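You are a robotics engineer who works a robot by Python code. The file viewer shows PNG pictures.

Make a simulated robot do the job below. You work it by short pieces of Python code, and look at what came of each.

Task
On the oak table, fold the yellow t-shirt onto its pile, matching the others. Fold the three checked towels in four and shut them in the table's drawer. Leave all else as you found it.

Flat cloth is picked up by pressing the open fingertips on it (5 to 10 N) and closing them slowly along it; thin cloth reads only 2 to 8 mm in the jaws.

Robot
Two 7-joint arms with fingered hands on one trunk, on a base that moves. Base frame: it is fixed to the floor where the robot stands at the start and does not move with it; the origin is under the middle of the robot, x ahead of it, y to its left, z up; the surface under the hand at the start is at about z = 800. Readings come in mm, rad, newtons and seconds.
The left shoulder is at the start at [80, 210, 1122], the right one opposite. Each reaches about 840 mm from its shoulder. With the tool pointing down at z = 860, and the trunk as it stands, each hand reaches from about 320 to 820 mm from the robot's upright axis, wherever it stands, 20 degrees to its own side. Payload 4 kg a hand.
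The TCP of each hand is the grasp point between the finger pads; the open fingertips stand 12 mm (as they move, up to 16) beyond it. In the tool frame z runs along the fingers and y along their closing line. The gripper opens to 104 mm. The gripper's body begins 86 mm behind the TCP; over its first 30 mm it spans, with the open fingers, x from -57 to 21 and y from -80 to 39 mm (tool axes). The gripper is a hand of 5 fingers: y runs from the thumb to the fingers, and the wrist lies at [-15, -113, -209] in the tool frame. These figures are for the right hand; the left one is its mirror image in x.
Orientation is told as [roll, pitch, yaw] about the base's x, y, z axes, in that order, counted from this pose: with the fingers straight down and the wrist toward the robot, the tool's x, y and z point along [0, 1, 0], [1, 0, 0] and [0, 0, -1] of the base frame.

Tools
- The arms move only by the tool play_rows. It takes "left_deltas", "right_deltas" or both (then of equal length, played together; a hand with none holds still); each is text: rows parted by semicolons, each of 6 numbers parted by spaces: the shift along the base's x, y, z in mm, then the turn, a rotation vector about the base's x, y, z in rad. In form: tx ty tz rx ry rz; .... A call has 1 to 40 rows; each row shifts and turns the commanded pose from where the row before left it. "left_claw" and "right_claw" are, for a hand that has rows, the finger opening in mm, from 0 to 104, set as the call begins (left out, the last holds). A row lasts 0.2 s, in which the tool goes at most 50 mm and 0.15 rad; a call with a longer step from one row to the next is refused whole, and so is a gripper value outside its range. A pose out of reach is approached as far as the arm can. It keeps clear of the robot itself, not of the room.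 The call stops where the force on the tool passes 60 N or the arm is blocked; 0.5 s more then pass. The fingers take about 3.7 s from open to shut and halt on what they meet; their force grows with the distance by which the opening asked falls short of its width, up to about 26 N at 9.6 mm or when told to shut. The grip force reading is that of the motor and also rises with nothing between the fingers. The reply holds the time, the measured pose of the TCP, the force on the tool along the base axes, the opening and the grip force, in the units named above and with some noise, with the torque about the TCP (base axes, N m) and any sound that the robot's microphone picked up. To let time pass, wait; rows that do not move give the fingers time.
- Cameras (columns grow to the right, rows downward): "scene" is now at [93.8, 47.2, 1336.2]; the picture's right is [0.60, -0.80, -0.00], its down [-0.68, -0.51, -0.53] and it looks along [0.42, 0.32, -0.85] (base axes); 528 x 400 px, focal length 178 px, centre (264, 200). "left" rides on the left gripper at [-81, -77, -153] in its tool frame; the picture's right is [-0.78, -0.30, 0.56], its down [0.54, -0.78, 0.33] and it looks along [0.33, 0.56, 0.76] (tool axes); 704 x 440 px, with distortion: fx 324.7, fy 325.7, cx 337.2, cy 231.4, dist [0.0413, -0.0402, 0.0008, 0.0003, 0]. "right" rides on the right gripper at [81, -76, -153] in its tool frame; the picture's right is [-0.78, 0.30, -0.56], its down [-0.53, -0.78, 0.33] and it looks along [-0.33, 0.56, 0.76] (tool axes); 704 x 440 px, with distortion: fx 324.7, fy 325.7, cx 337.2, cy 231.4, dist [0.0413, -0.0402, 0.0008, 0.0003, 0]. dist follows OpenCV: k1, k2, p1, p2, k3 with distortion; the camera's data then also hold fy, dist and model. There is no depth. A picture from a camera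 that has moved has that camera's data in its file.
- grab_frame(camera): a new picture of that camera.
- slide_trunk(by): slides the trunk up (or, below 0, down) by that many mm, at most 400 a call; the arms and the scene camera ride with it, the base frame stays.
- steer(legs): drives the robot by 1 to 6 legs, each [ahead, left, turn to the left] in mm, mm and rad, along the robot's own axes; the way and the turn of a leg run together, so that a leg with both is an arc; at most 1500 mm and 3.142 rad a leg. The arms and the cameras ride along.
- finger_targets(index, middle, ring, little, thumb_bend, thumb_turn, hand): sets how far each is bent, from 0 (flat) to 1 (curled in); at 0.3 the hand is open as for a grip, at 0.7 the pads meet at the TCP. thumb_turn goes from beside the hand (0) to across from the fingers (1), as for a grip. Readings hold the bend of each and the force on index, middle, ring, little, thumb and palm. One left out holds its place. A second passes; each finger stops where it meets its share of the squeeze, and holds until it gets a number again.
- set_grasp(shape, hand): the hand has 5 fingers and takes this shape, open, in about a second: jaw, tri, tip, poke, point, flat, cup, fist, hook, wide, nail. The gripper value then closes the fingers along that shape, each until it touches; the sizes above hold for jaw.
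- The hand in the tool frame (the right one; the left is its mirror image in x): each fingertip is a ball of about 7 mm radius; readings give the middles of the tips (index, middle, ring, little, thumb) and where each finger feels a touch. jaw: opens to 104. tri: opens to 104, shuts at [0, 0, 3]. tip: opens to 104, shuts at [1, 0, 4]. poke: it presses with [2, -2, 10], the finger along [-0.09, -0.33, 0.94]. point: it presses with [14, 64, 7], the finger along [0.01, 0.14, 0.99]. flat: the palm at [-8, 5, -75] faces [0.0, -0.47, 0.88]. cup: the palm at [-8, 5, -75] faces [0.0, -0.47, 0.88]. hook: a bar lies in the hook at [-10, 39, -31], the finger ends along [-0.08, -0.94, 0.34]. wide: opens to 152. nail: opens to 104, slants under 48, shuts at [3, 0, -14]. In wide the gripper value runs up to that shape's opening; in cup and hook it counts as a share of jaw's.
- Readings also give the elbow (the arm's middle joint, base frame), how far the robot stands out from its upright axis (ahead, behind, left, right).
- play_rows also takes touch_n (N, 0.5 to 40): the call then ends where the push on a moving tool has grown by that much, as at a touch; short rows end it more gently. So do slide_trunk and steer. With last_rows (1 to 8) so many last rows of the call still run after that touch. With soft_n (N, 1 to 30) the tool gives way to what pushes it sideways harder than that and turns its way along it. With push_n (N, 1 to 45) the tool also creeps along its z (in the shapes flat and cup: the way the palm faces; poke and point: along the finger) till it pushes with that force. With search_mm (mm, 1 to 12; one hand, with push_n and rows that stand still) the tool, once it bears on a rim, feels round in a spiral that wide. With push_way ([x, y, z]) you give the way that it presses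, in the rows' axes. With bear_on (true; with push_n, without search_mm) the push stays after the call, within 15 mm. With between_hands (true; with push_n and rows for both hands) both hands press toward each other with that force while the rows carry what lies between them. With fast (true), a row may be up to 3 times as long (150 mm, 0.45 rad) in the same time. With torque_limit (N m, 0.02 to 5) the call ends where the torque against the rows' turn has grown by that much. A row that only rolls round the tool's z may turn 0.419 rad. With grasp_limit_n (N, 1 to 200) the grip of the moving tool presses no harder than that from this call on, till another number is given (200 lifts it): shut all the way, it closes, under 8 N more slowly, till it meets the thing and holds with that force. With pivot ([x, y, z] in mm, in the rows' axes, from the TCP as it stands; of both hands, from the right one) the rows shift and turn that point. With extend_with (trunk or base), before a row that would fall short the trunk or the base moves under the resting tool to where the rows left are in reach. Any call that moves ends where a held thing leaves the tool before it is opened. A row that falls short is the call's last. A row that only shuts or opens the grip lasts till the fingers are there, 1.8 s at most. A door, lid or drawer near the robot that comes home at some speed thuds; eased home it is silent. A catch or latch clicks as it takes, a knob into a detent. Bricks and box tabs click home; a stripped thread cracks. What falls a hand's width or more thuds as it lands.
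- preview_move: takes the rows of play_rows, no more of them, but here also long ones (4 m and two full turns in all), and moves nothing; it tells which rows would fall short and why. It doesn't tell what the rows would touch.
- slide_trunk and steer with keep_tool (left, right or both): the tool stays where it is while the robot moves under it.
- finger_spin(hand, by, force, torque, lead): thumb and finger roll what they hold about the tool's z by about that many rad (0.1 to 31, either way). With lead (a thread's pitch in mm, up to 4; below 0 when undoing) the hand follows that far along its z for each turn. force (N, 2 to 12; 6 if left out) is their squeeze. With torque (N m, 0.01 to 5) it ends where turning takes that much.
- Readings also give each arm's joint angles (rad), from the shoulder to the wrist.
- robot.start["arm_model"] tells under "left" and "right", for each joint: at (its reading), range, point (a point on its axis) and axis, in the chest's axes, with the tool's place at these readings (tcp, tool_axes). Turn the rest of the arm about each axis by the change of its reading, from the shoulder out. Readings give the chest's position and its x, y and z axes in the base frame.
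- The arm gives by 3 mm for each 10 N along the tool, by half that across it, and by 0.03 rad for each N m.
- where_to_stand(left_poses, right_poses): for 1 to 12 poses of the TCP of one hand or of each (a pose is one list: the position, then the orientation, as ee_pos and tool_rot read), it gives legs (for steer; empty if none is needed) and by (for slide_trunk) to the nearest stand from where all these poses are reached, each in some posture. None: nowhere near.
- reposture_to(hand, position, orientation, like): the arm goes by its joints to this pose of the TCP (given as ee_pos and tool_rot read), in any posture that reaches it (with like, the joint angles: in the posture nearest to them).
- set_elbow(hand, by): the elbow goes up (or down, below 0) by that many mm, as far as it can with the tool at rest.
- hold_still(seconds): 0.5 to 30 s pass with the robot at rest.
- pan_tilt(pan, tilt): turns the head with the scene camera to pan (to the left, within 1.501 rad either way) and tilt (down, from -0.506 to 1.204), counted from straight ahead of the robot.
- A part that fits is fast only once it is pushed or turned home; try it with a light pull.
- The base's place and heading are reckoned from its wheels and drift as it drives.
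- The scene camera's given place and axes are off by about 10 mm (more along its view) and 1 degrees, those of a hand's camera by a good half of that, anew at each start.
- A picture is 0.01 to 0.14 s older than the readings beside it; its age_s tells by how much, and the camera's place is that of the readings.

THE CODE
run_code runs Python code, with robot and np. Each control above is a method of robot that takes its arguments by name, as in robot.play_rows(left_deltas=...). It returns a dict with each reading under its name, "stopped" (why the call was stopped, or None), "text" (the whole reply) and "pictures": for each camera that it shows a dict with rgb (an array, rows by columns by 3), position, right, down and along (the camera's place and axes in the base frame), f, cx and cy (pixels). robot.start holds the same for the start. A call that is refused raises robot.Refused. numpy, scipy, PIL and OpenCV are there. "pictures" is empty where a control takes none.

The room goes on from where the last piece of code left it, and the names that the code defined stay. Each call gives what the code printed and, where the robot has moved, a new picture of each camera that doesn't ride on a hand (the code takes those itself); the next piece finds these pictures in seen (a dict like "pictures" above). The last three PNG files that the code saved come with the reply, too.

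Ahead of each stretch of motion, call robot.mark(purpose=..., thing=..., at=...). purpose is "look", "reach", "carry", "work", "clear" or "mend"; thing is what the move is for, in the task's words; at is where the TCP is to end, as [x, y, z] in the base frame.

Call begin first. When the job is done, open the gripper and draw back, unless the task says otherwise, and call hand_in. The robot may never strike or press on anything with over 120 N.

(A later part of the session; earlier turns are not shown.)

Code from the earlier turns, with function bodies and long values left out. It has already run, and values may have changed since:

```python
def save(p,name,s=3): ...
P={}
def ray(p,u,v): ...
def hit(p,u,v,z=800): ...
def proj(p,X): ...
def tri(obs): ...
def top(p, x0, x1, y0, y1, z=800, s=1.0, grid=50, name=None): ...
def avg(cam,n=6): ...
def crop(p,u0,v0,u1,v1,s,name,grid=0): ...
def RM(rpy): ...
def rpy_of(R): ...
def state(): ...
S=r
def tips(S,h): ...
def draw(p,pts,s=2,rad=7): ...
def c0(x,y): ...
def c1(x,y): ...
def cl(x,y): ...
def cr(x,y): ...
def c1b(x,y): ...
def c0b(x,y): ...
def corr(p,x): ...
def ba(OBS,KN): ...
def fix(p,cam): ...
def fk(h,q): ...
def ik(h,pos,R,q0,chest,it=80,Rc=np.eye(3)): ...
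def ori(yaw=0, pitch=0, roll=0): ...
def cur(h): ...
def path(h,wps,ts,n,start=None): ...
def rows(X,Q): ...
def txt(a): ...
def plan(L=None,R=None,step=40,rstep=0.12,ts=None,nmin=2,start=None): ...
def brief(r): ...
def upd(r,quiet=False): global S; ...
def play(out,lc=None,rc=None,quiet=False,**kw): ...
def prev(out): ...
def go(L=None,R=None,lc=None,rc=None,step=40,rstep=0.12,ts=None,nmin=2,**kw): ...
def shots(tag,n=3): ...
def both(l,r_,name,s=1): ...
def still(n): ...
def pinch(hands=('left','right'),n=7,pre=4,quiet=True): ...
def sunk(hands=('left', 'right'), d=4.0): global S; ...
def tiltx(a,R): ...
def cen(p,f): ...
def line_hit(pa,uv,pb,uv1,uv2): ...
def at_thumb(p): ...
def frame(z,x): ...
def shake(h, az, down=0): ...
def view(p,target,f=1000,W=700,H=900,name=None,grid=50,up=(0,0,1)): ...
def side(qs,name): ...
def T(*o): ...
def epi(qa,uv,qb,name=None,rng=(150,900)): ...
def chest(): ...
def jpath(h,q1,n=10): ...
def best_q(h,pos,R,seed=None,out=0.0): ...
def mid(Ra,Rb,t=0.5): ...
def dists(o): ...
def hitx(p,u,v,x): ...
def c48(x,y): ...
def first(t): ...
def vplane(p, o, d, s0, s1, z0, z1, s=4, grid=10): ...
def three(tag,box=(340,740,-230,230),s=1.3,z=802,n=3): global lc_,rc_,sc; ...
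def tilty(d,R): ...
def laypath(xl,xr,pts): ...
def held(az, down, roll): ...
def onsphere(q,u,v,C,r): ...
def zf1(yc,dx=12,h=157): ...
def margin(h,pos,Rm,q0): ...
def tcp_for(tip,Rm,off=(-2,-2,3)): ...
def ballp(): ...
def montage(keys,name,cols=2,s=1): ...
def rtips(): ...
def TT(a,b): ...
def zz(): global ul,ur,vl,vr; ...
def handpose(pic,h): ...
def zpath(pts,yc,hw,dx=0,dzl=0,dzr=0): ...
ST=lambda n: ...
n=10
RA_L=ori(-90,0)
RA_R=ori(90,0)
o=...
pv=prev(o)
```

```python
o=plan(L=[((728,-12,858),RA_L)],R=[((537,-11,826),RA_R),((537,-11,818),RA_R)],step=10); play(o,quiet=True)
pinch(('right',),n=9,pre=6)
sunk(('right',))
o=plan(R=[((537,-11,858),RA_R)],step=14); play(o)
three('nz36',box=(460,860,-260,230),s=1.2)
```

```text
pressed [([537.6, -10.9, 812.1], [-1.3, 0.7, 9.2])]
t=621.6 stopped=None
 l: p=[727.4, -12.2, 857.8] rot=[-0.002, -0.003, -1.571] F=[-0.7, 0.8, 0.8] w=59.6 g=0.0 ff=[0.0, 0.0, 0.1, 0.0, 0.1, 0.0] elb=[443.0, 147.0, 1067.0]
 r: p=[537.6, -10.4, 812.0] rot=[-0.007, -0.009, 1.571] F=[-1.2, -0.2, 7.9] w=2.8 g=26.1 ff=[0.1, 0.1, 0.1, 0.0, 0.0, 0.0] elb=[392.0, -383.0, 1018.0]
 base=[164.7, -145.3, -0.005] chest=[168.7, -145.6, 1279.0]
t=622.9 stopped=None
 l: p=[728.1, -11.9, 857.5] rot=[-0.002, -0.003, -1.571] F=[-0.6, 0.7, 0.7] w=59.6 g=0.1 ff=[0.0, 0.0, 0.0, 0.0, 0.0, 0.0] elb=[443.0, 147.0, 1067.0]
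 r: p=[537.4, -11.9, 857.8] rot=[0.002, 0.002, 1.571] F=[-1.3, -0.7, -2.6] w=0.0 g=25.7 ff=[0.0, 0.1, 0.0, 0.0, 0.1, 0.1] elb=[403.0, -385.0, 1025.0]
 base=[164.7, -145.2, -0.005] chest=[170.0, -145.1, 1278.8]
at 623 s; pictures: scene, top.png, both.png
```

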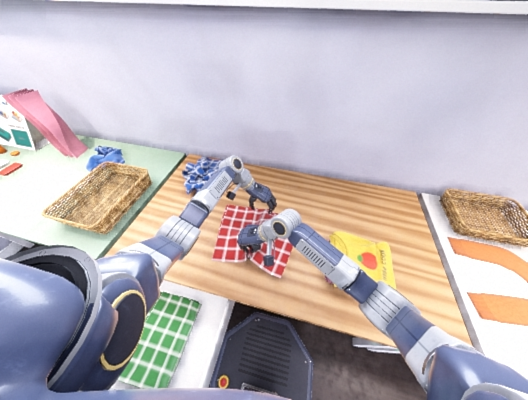

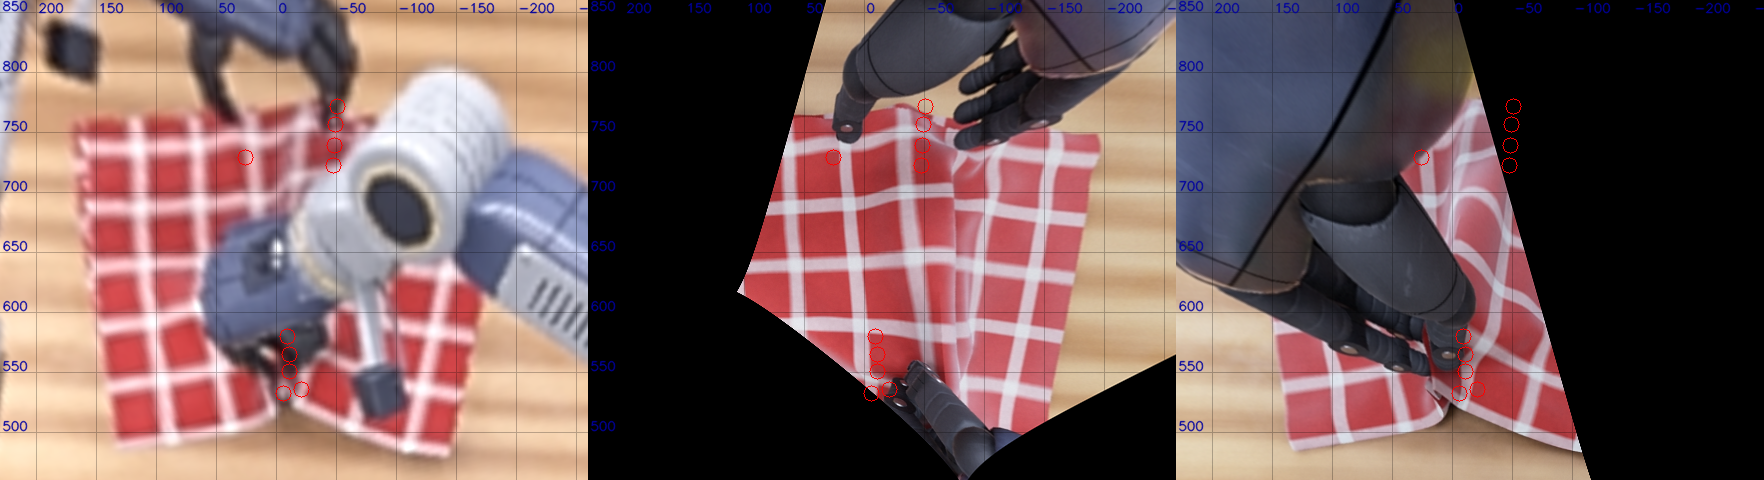

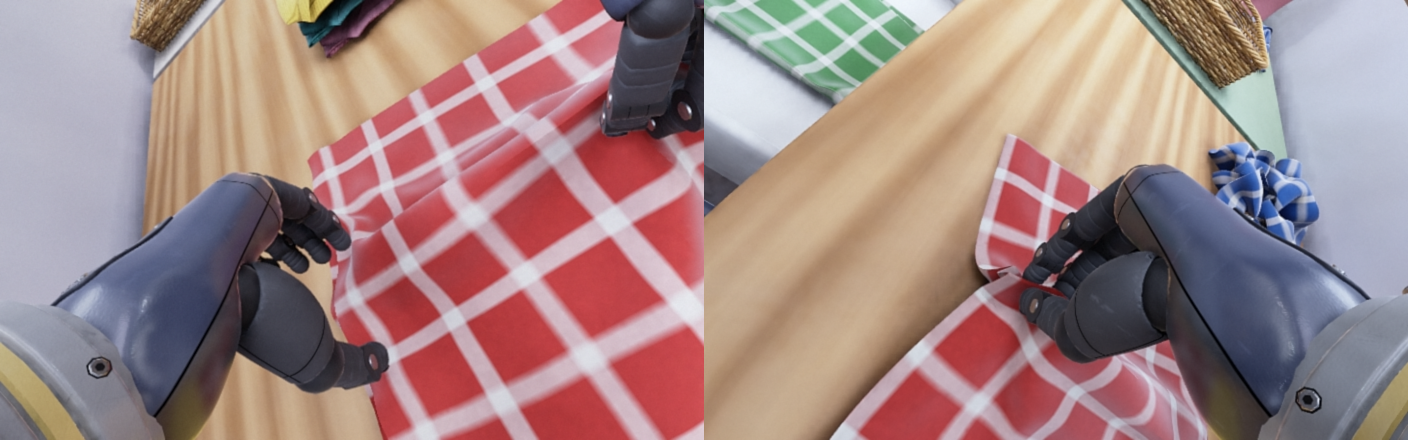

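```python
robot.mark(purpose='work',thing='red checked towel: second fold, far pinch',at=[716,14,813])
o=plan(L=[((717,-20,835),RA_L),((716,-20,818),RA_L)],step=12); play(o,lc=70,quiet=True)
upd(robot.play_rows(left_deltas=ST(6),push_n=9))
print(S['left_torque']); print(tips(S,'left').round())
three('nz37',box=(460,860,-260,230),s=1.2)
```

```text
t=626.0 stopped=None
 l: p=[716.3, -20.4, 812.2] rot=[0.007, -0.003, -1.571] F=[-1.5, 1.0, 9.7] w=69.4 g=0.1 ff=[0.0, 0.0, 0.1, 0.1, 0.0, 0.0] elb=[432.0, 138.0, 1054.0]
 r: p=[536.6, -11.9, 857.6] rot=[0.002, 0.002, 1.571] F=[-1.2, -0.9, -2.5] w=0.0 g=26.1 ff=[0.0, 0.0, 0.0, 0.0, 0.0, 0.0] elb=[403.0, -384.0, 1025.0]
 base=[164.7, -145.2, -0.005] chest=[168.6, -145.2, 1278.9]
[-0.04, -0.23, -0.06]
[[710. -62. 808.]
 [727. -61. 808.]
 [744. -63. 812.]
 [759. -63. 825.]
 [717.  22. 808.]]
at 626 s; pictures: scene, top.png, both.png
```

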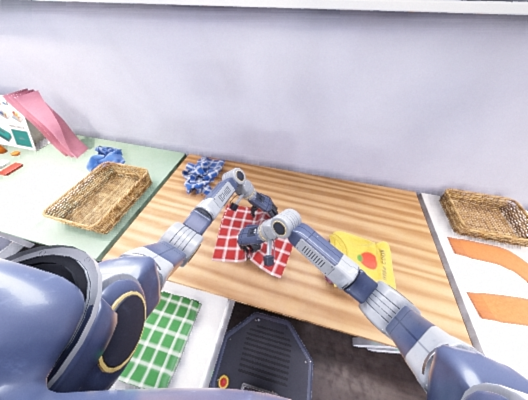

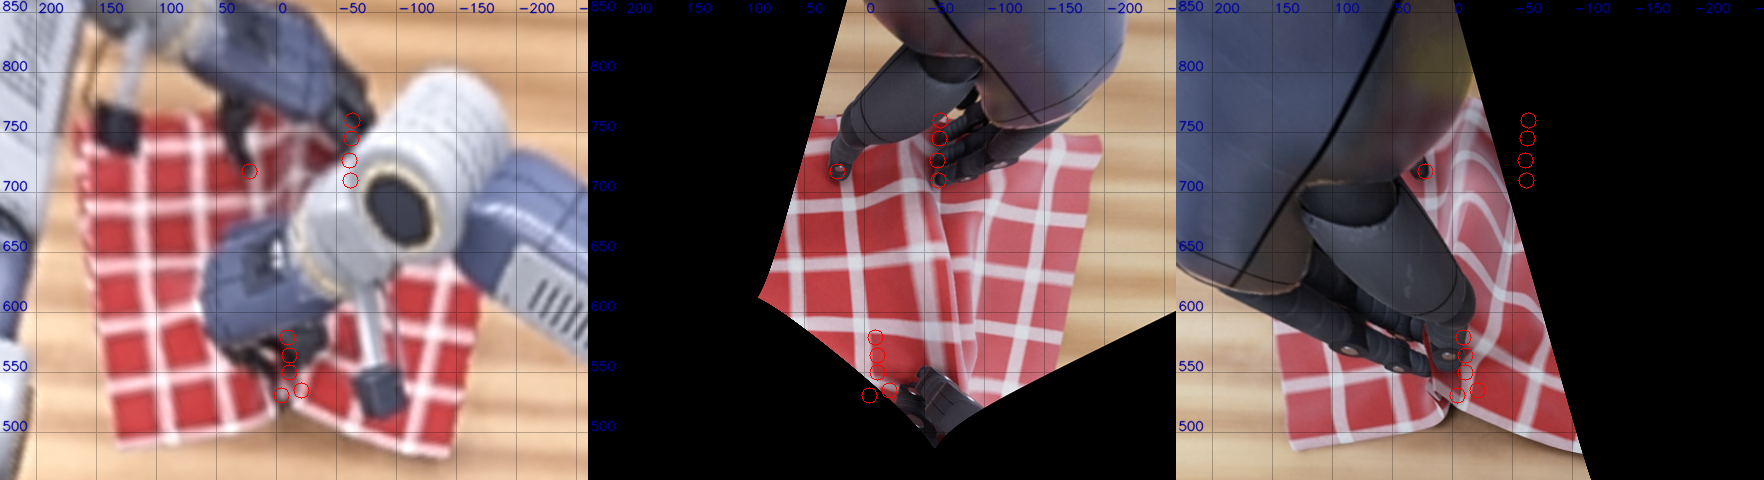

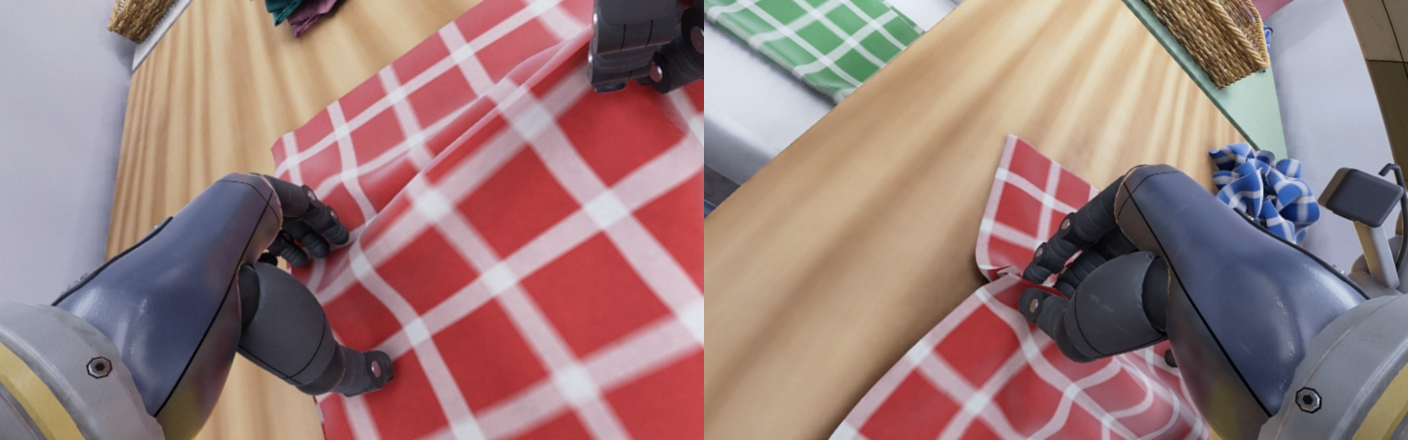

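```python
upd(robot.play_rows(left_deltas='; '.join(['0 2.5 0 0 0 0']*12)+'; '+ST(3),push_n=9,left_claw=0))
print(S['left_torque'])
sc,lc_,rc_=shots('nz38',2); l0=lc_
a=top(sc,460,860,-260,230,z=802,s=1.5,grid=50,name='t1.png')
both(lc_,rc_,'both.png',1)
```

```text
t=629.5 stopped=None
 l: p=[716.8, 8.6, 813.2] rot=[0.009, 0.0, -1.571] F=[-1.4, -1.9, 8.9] w=4.2 g=25.8 ff=[0.1, 0.0, 0.0, 0.0, 0.0, 0.0] elb=[430.0, 148.0, 1055.0]
 r: p=[537.2, -12.2, 857.6] rot=[0.002, 0.002, 1.571] F=[-0.5, -0.5, -2.5] w=0.0 g=25.6 ff=[0.0, 0.0, 0.1, 0.0, 0.0, 0.0] elb=[404.0, -384.0, 1025.0]
 base=[164.7, -145.2, -0.005] chest=[169.2, -145.6, 1278.9]
[0.08, -0.25, -0.06]
at 630 s; pictures: scene, t1.png, both.png
```

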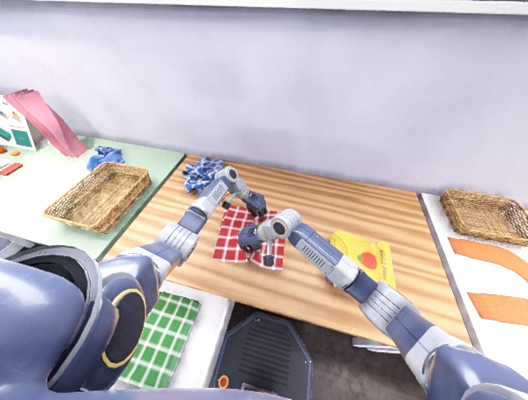

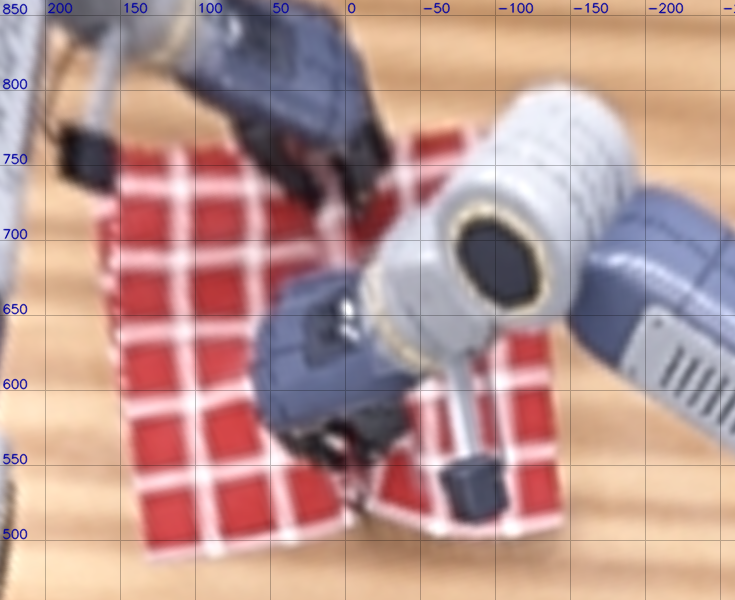

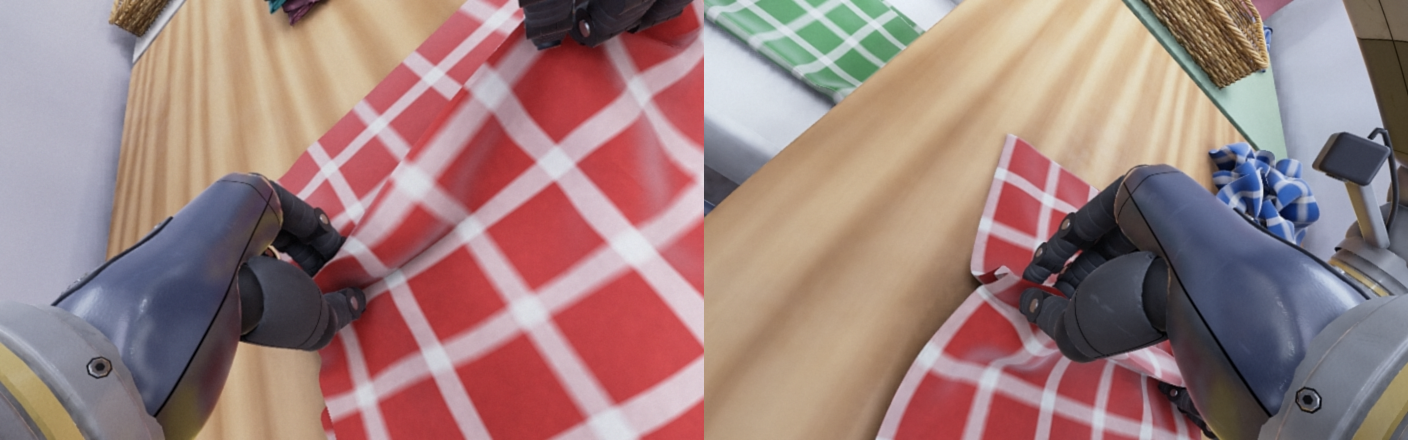

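```python
robot.mark(purpose='work',thing='red checked towel: second fold, lift',at=[726,-2,1010])
sunk(('left',))
o=plan(L=[((720,4,862),RA_L),((725,-2,900),RA_L)],R=[((536,-9,872),RA_R),((533,-4,900),RA_R)],step=14); play(o)
three('nz39',box=(460,860,-260,230),s=1.2)
```

```text
t=631.8 stopped=None
 l: p=[723.2, -0.3, 899.8] rot=[-0.005, 0.004, -1.572] F=[-3.6, 0.4, 0.2] w=3.5 g=25.9 ff=[0.0, 0.0, 0.1, 0.0, 0.0, 0.1] elb=[442.0, 155.0, 1069.0]
 r: p=[533.9, -3.4, 900.4] rot=[0.0, 0.002, 1.573] F=[3.1, -0.4, -1.1] w=0.0 g=26.0 ff=[0.0, 0.0, 0.0, 0.0, 0.0, 0.0] elb=[419.0, -379.0, 1035.0]
 base=[164.7, -145.3, -0.005] chest=[169.9, -145.0, 1278.8]
at 632 s; pictures: scene, top.png, both.png
```

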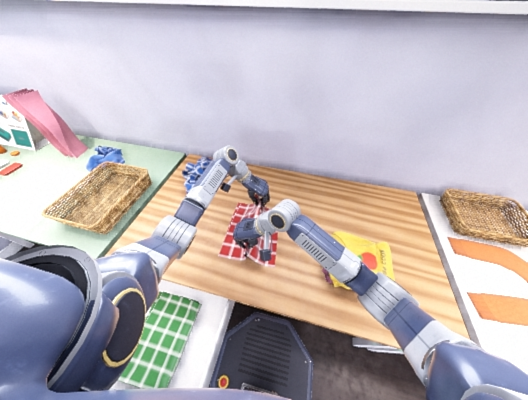

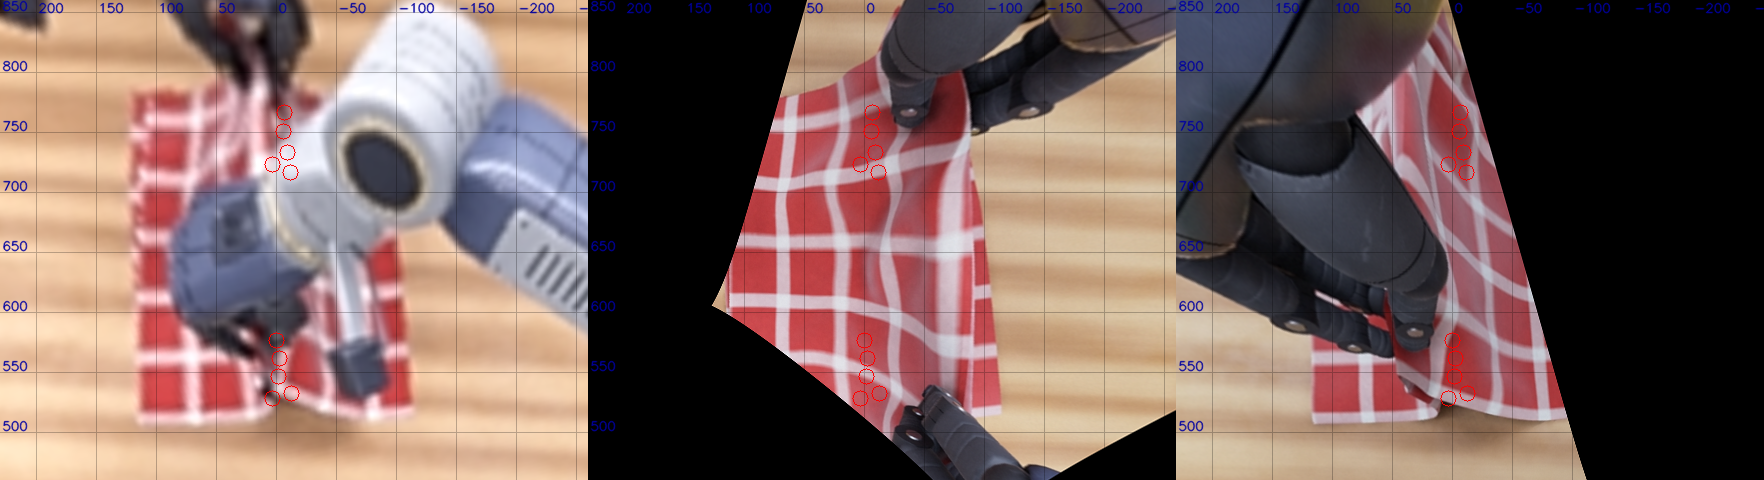

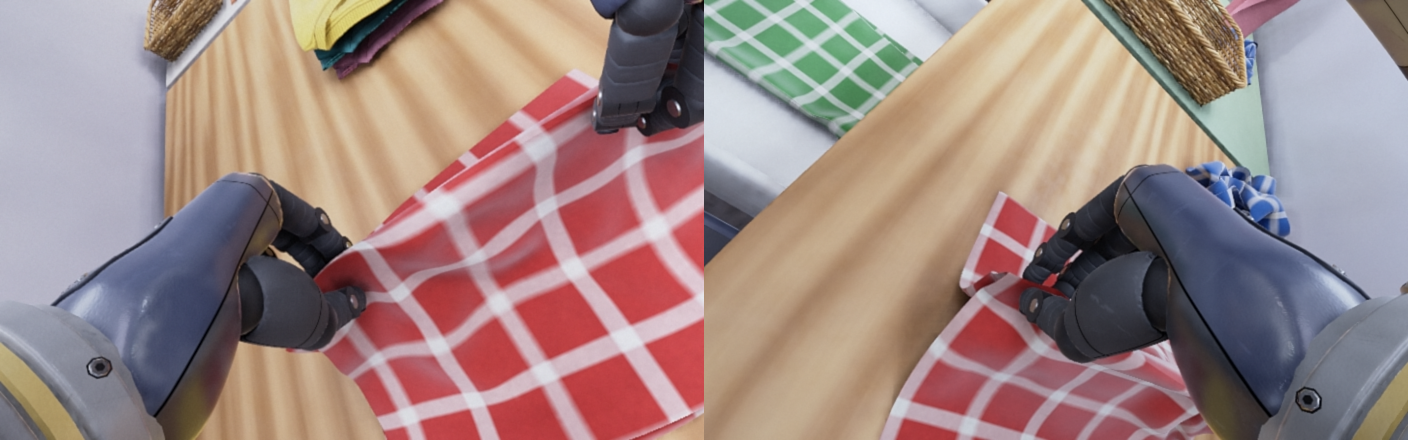

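```python
o=plan(L=[((720,-2,930),RA_L),((719,-2,1005),RA_L)],R=[((535,-2,930),RA_R),((535,-2,1005),RA_R)],step=20); play(o)
sc,lc_,rc_=shots('nz40',3)
save(sc,'sc.png',2); both(lc_,rc_,'both.png',1)
for k in ['r%db'%i for i in range(28,34)]+['c2i','c2j','c2k','c2l','c2m']:
    pl,Rl=handpose(P['l'+k],'left'); pr,Rr=handpose(P['r'+k],'right')
    print(k,'scene',np.round(P['s'+k]['position']),'L',pl.round(),Rl[:,2].round(2),Rl[:,1].round(2),'R',pr.round(),Rr[:,2].round(2),Rr[:,1].round(2))
L,R=laypath(301,97,[(400,815,0,0,0),(300,760,11,7,0.5),(198,680,20,10,1)])
for a,b in zip(L,R): print(np.round(a[0]),a[1][:,2].round(2),a[1][:,1].round(2),np.round(b[0]),b[1][:,2].round(2),b[1][:,1].round(2))
```

```text
t=633.7 stopped=None
 l: p=[719.7, -1.3, 1005.3] rot=[-0.005, 0.004, -1.571] F=[-2.2, -0.6, -0.2] w=3.4 g=25.6 ff=[0.0, 0.1, 0.1, 0.0, 0.1, 0.1] elb=[463.0, 168.0, 1096.0]
 r: p=[534.1, -2.3, 1004.6] rot=[0.002, 0.004, 1.571] F=[-0.4, 1.8, -0.7] w=0.0 g=26.1 ff=[0.0, 0.1, 0.0, 0.1, 0.0, 0.1] elb=[465.0, -368.0, 1073.0]
 base=[164.7, -145.3, -0.005] chest=[170.1, -144.8, 1278.0]
r28b scene [ 274. -134. 1503.] L [ 729. -126. 1030.] [ 0. -0. -1.] [ 0.01 -1.    0.  ] R [ 516. -126. 1029.] [-0.  0. -1.] [0. 1. 0.]
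r29b scene [-161.  117. 1503.] L [ 294.  123. 1030.] [ 0. -0. -1.] [ 0. -1.  0.] R [  81.  124. 1030.] [-0.  0. -1.] [0.01 1.   0.  ]
r30b scene [-162.  119. 1353.] L [302. 258. 777.] [ 0.09 -0.09 -0.99] [ 0.01 -1.    0.09] R [ 88. 257. 778.] [-0.09 -0.21 -0.98] [ 0.    0.98 -0.21]
r31b scene [-162.  120. 1353.] L [303. 352. 696.] [ 0.08 -0.14 -0.99] [ 0.   -0.99  0.14] R [ 89. 351. 696.] [-0.09 -0.37 -0.93] [-0.    0.93 -0.37]
r32b scene [-161.  119. 1352.] L [301. 301. 860.] [ 0.04 -0.   -1.  ] [ 0.01 -1.    0.  ] R [ 89. 300. 860.] [-0.04 -0.07 -1.  ] [ 0.    1.   -0.07]
r33b scene [-162.  117. 1353.] L [280. 184. 688.] [ 0.31  0.   -0.95] [ 0.01 -1.   -0.  ] R [159. -69. 960.] [ 0.25  0.25 -0.94] [0.66 0.66 0.35]
c2i scene [ 193. -180. 1427.] L [ 644.   -3. 1000.] [ 0.  0. -1.] [-0. -1. -0.] R [ 442.   -3. 1000.] [-0.    0.01 -1.  ] [-0.    1.    0.01]
c2j scene [-172.  234. 1427.] L [ 282.  404. 1000.] [ 0.  0. -1.] [-0.01 -1.   -0.  ] R [ 80. 407. 999.] [ 0.  0. -1.] [0.01 1.   0.  ]
c2k scene [-172.  233. 1332.] L [299. 296. 757.] [ 0.09  0.19 -0.98] [ 0.01 -0.98 -0.19] R [ 98. 296. 757.] [-0.09  0.12 -0.99] [0.   0.99 0.12]
c2l scene [-173.  232. 1333.] L [301. 198. 680.] [ 0.09  0.34 -0.94] [ 0.   -0.94 -0.34] R [ 97. 197. 680.] [-0.09  0.17 -0.98] [0.   0.99 0.17]
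c2m scene [-172.  232. 1332.] L [299. 187. 880.] [ 0.04  0.09 -1.  ] [ 0.   -1.   -0.09] R [ 97. 185. 880.] [-0.05  0.05 -1.  ] [-0.    1.    0.05]
[301 400 815] [ 0.  0. -1.] [ 0. -1.  0.] [ 97 400 815] [ 0.  0. -1.] [0. 1. 0.]
[301 300 760] [ 0.04  0.19 -0.98] [ 0.   -0.98 -0.19] [ 97 300 760] [-0.04  0.12 -0.99] [0.   0.99 0.12]
[301 198 680] [ 0.09  0.34 -0.94] [ 0.   -0.94 -0.34] [ 97 198 680] [-0.09  0.17 -0.98] [0.   0.98 0.17]
at 634 s; pictures: scene, sc.png, both.png
```

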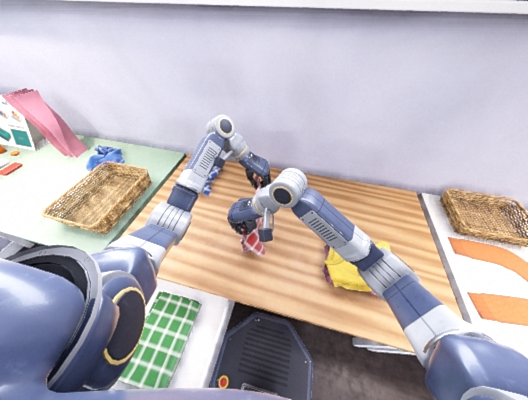

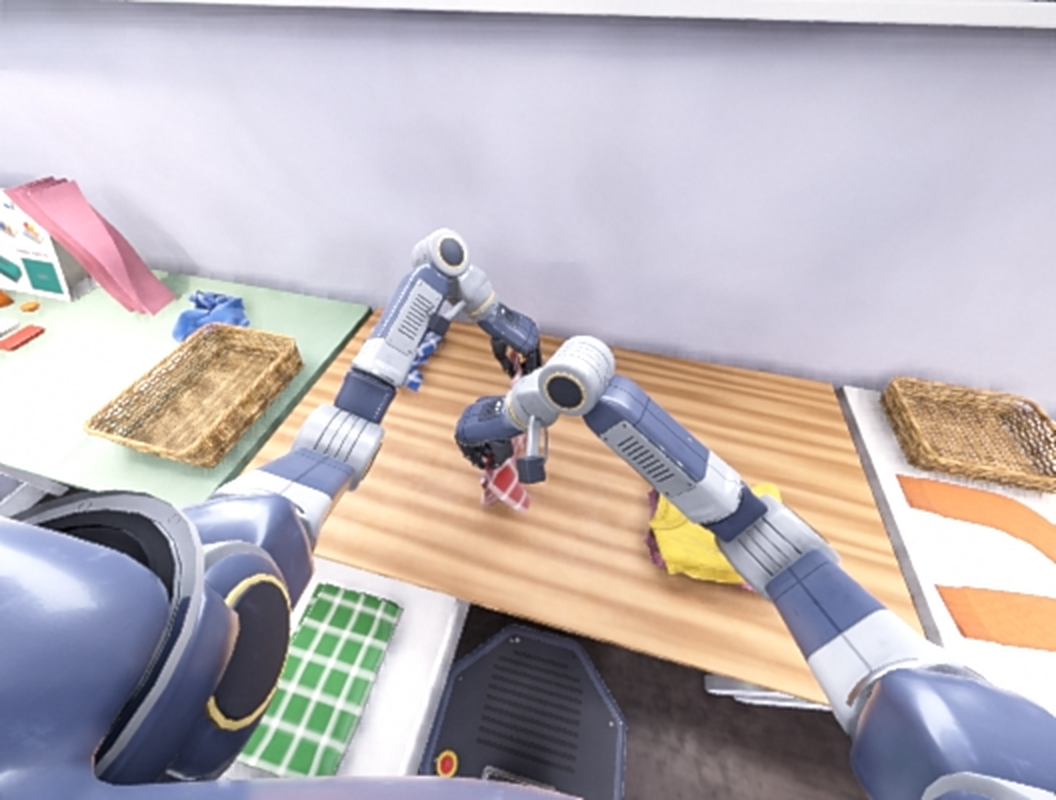

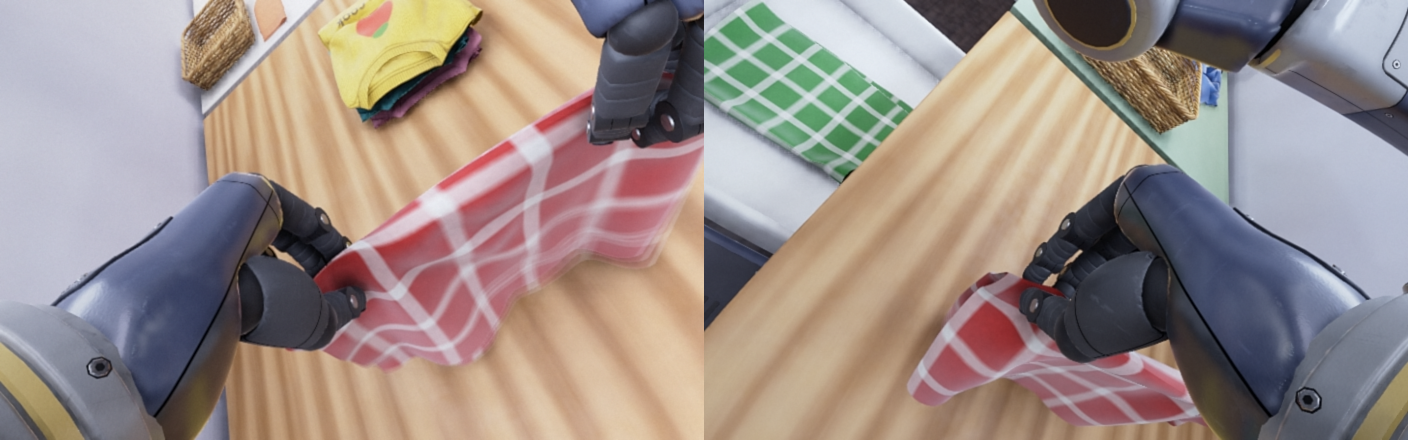

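```python
robot.mark(purpose='carry',thing='red checked towel to the drawer',at=[280,376,860])
upd(robot.steer(legs=[[-225,0,0],[-212,376,0.005]]))
sc,lc_,rc_=shots('nz41',3)
save(sc,'sc.png',2); both(lc_,rc_,'both.png',1)
a=top(sc,-40,400,0,520,z=655,s=1.6,grid=50,name='t1.png')
```

```text
t=639.0 stopped=None
 l: p=[271.6, 378.8, 1004.5] rot=[-0.005, 0.002, -1.578] F=[-2.1, -0.7, 0.7] w=3.5 g=25.7 ff=[0.0, 0.1, 0.1, 0.0, 0.1, 0.0] elb=[16.0, 550.0, 1096.0]
 r: p=[86.1, 379.3, 1004.3] rot=[0.002, 0.004, 1.566] F=[-0.1, 0.0, 0.6] w=0.0 g=25.7 ff=[0.0, 0.1, 0.1, 0.0, 0.0, 0.0] elb=[14.0, 14.0, 1073.0]
 base=[-284.0, 240.3, -0.011] chest=[-279.0, 239.2, 1278.1]
at 640 s; pictures: scene, sc.png, both.png, t1.png
```

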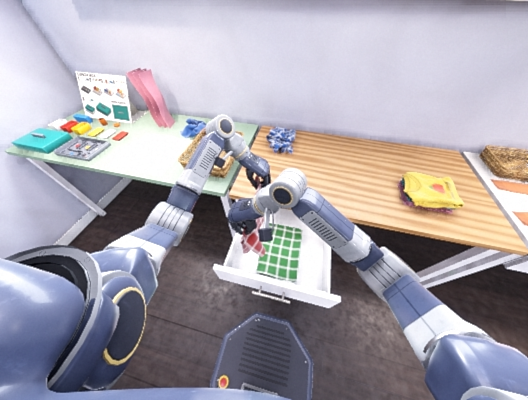

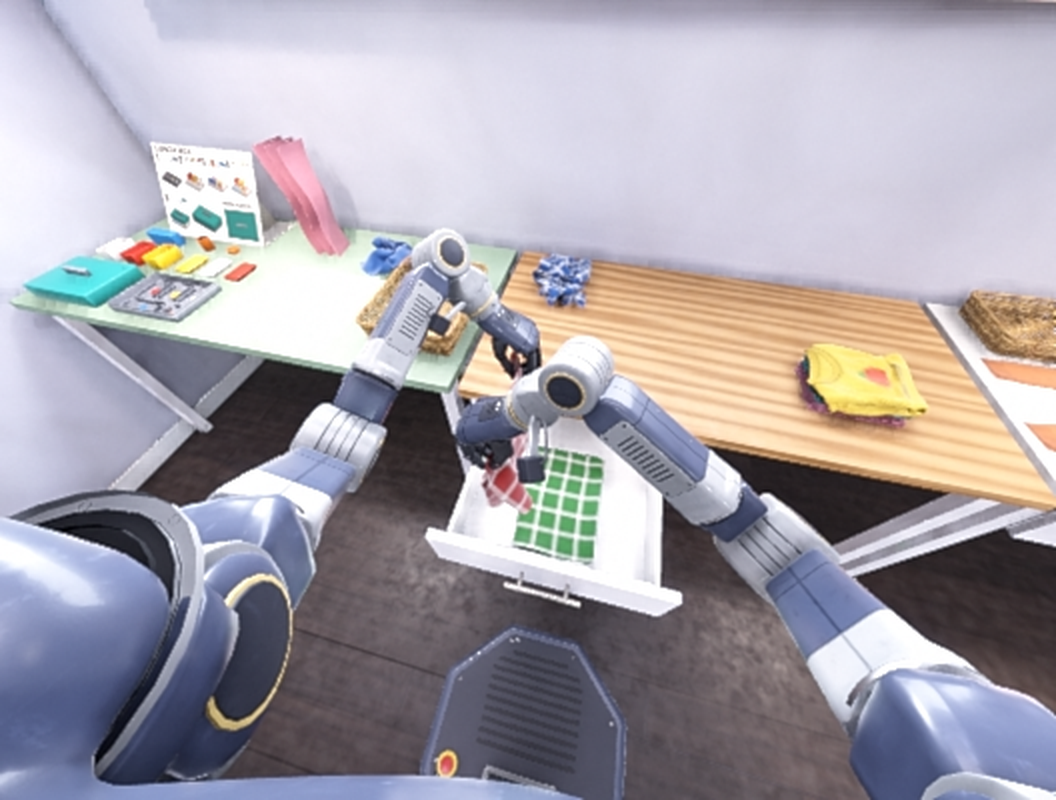

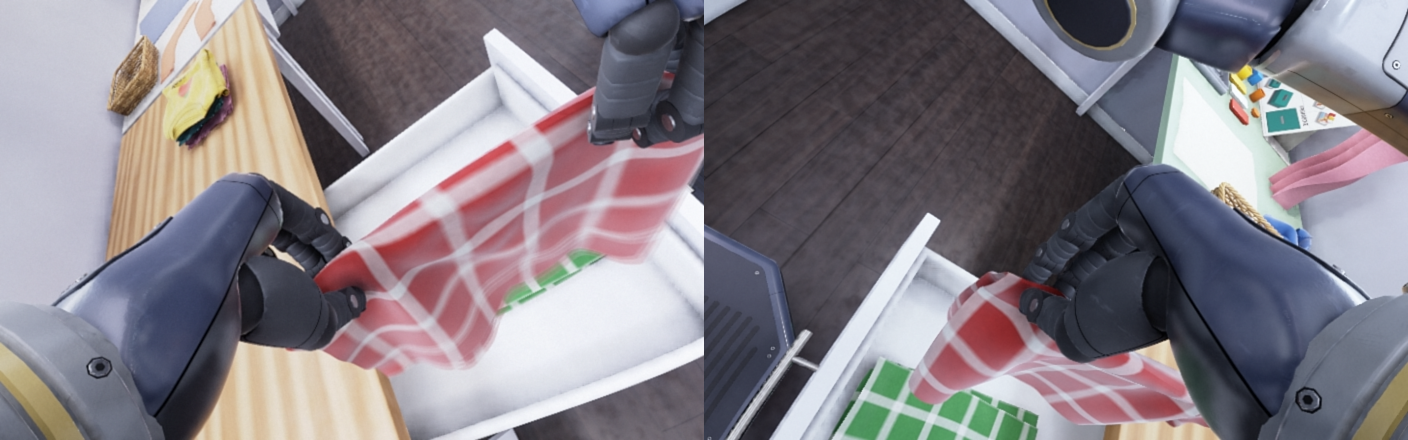

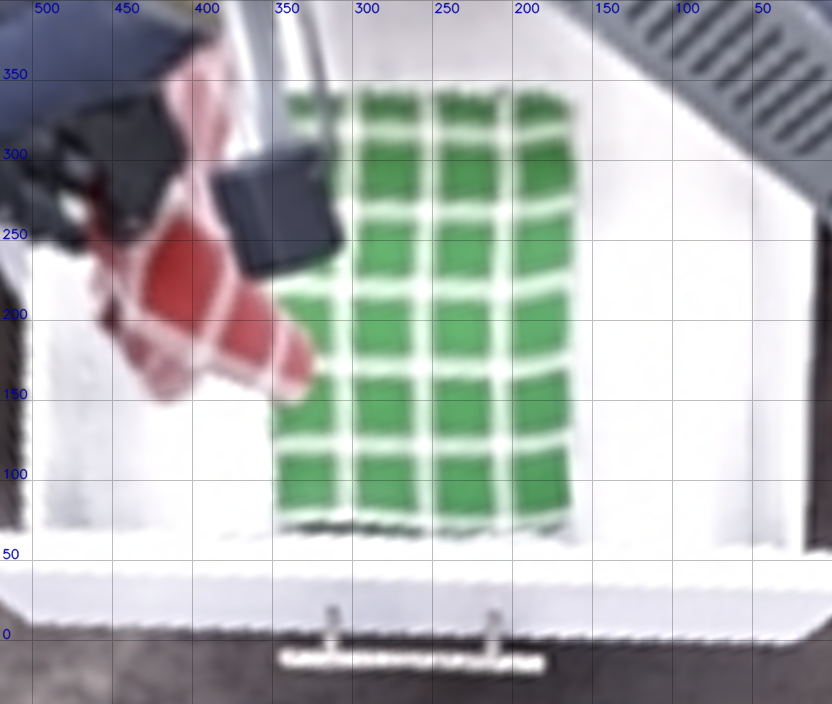

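```python
sc,lc_,rc_=shots('nz42',2)
crop(sc,225,205,285,270,12,'cs.png',grid=5)
crop(rc_,170,240,520,440,3,'cr.png',grid=20)
crop(lc_,300,80,704,400,2.5,'cl.png',grid=20)
```

```text
Traceback (most recent call last):
  File "code226", line 4, in <module>
    crop(lc_,300,80,704,400,2.5,'cl.png',grid=20)
    ~~~~^^^^^^^^^^^^^^^^^^^^^^^^^^^^^^^^^^^^^^^^^
  File "code4", line 8, in crop
    im=np.array(Image.fromarray(p['rgb'][v0:v1,u0:u1]).resize(((u1-u0)*s,(v1-v0)*s),Image.BICUBIC))
                ~~~~~~~~~~~~~~~~~~~~~~~~~~~~~~~~~~~~~~~~~~~~~^^^^^^^^^^^^^^^^^^^^^^^^^^^^^^^^^^^^^
TypeError: 'float' object cannot be interpreted as an integer
at 641 s; pictures: cs.png, cr.png
```

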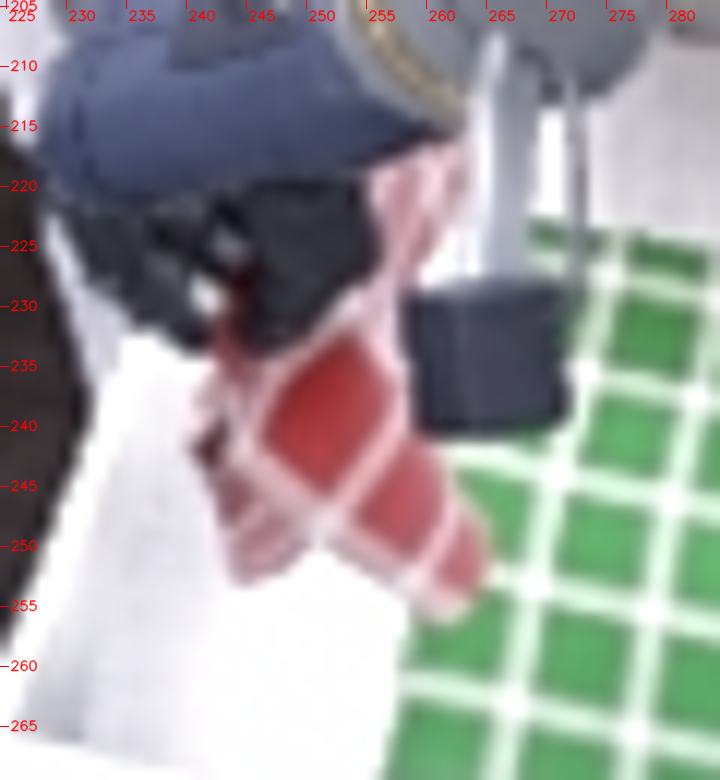

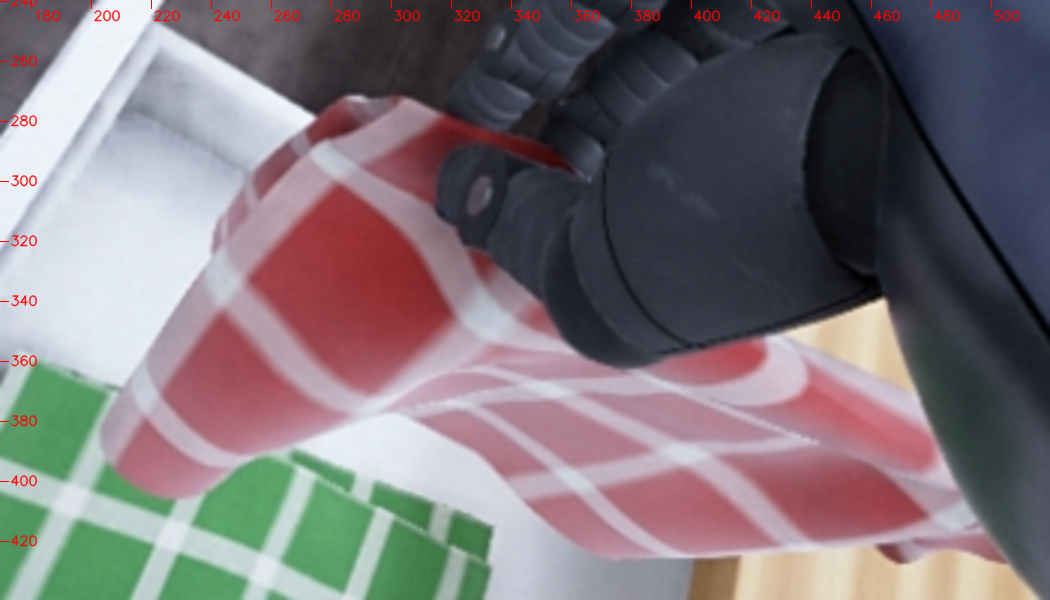

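```python
T((sc,260.5,256),(rc_,204,386)); T((sc,265,251),(rc_,230,405)); T((sc,244.5,253),(rc_,241,322)); T((sc,241,241),(rc_,283,273))
```

```text
[ 78.7 323.  845.7] [1.0, 1.0]
[131.3 318.8 770. ] [1.1, 1.1]
[100.5 397.7 779.9] [0.8, 0.8]
[ 57.  378.3 991. ] [0.5, 0.5]
at 641 s; pictures: none, as the robot has not moved
```

```python
upd(robot.slide_trunk(by=-148),quiet=True)
robot.mark(purpose='carry',thing='red checked towel onto the green in the drawer',at=[288,222,692])
L,R=laypath(288,103,[(408,825,0,0,0),(405,800,0,0,0.1),(372,790,3,2,0.3),(335,778,7,4,0.5),(300,760,11,7,0.7)])
o=plan(L=L,R=R,step=16,rstep=0.05)
pv=prev(o); print(dists(o).round())
if 'every row is in reach' in pv['text']: play(o)
sc,lc_,rc_=shots('nz43',2)
save(sc,'sc.png',2); both(lc_,rc_,'both.png',1)
```

```text
preview 15 rows: every row is in reach
left fingertips at the last pose, as now bent (base frame): [[281.0, 289.0, 753.0], [298.0, 292.0, 754.0], [316.0, 294.0, 759.0], [330.0, 290.0, 772.0], [287.0, 304.0, 758.0]]
right fingertips at the last pose, as now bent (base frame): [[97.0, 307.0, 756.0], [116.0, 300.0, 754.0], [130.0, 300.0, 757.0], [147.0, 301.0, 769.0], [101.0, 291.0, 757.0]]
[186. 185. 185. 185. 185. 185. 185. 185. 185. 185. 185. 185. 185. 185. 185.]
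t=647.4 stopped=None
 l: p=[287.7, 299.4, 759.2] rot=[0.061, 0.194, -1.571] F=[-2.6, -0.3, 1.5] w=3.4 g=26.0 ff=[0.1, 0.0, 0.0, 0.0, 0.1, 0.0] elb=[21.0, 499.0, 933.0]
 r: p=[103.1, 299.6, 759.6] rot=[0.063, -0.117, 1.569] F=[0.0, 2.4, -0.1] w=0.0 g=25.8 ff=[0.0, 0.0, 0.0, 0.0, 0.1, 0.0] elb=[-78.0, -38.0, 866.0]
 base=[-284.0, 240.3, -0.011] chest=[-279.7, 238.2, 1130.3]
at 648 s; pictures: scene, sc.png, both.png
```

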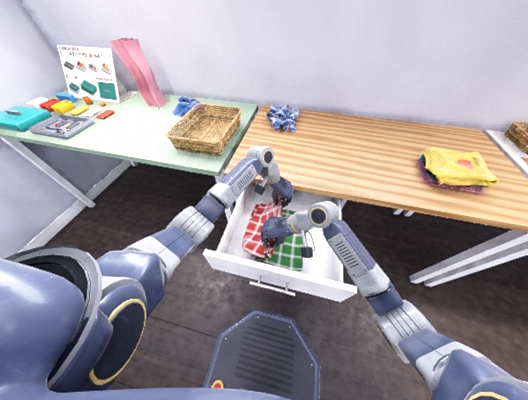

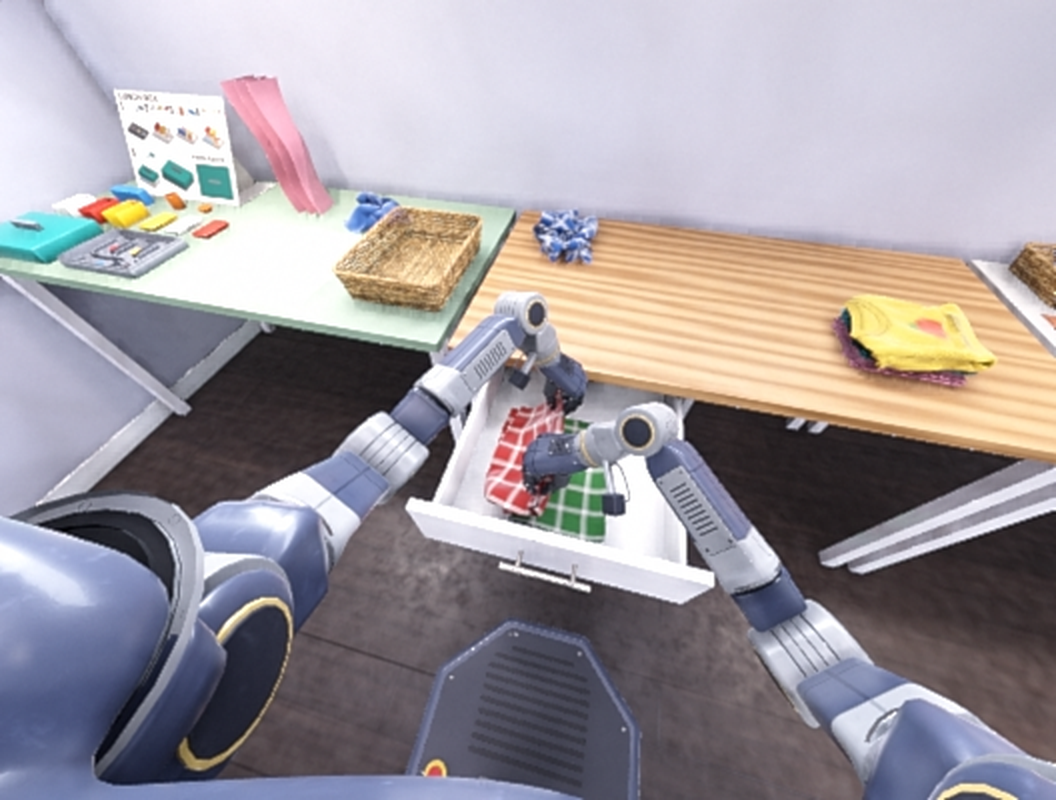

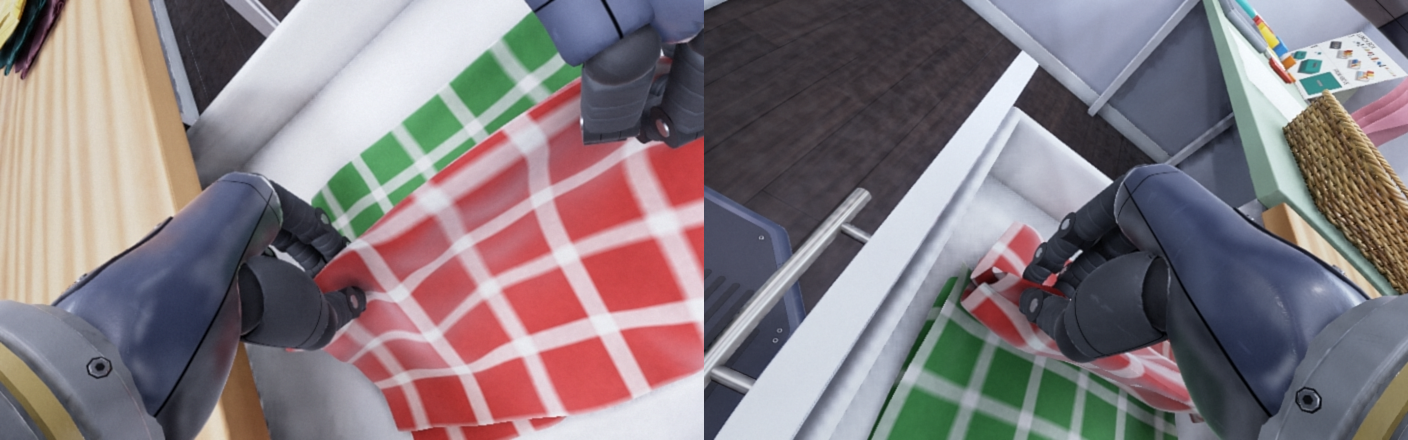

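```python
a=top(lc_,40,400,140,480,z=655,s=2,grid=20,name='t1.png')
a=top(sc,40,400,140,480,z=655,s=2,grid=20,name='t2.png')
crop(rc_,200,190,520,440,3,'cr.png')
```

```text
at 648 s; pictures: t1.png, t2.png, cr.png
```

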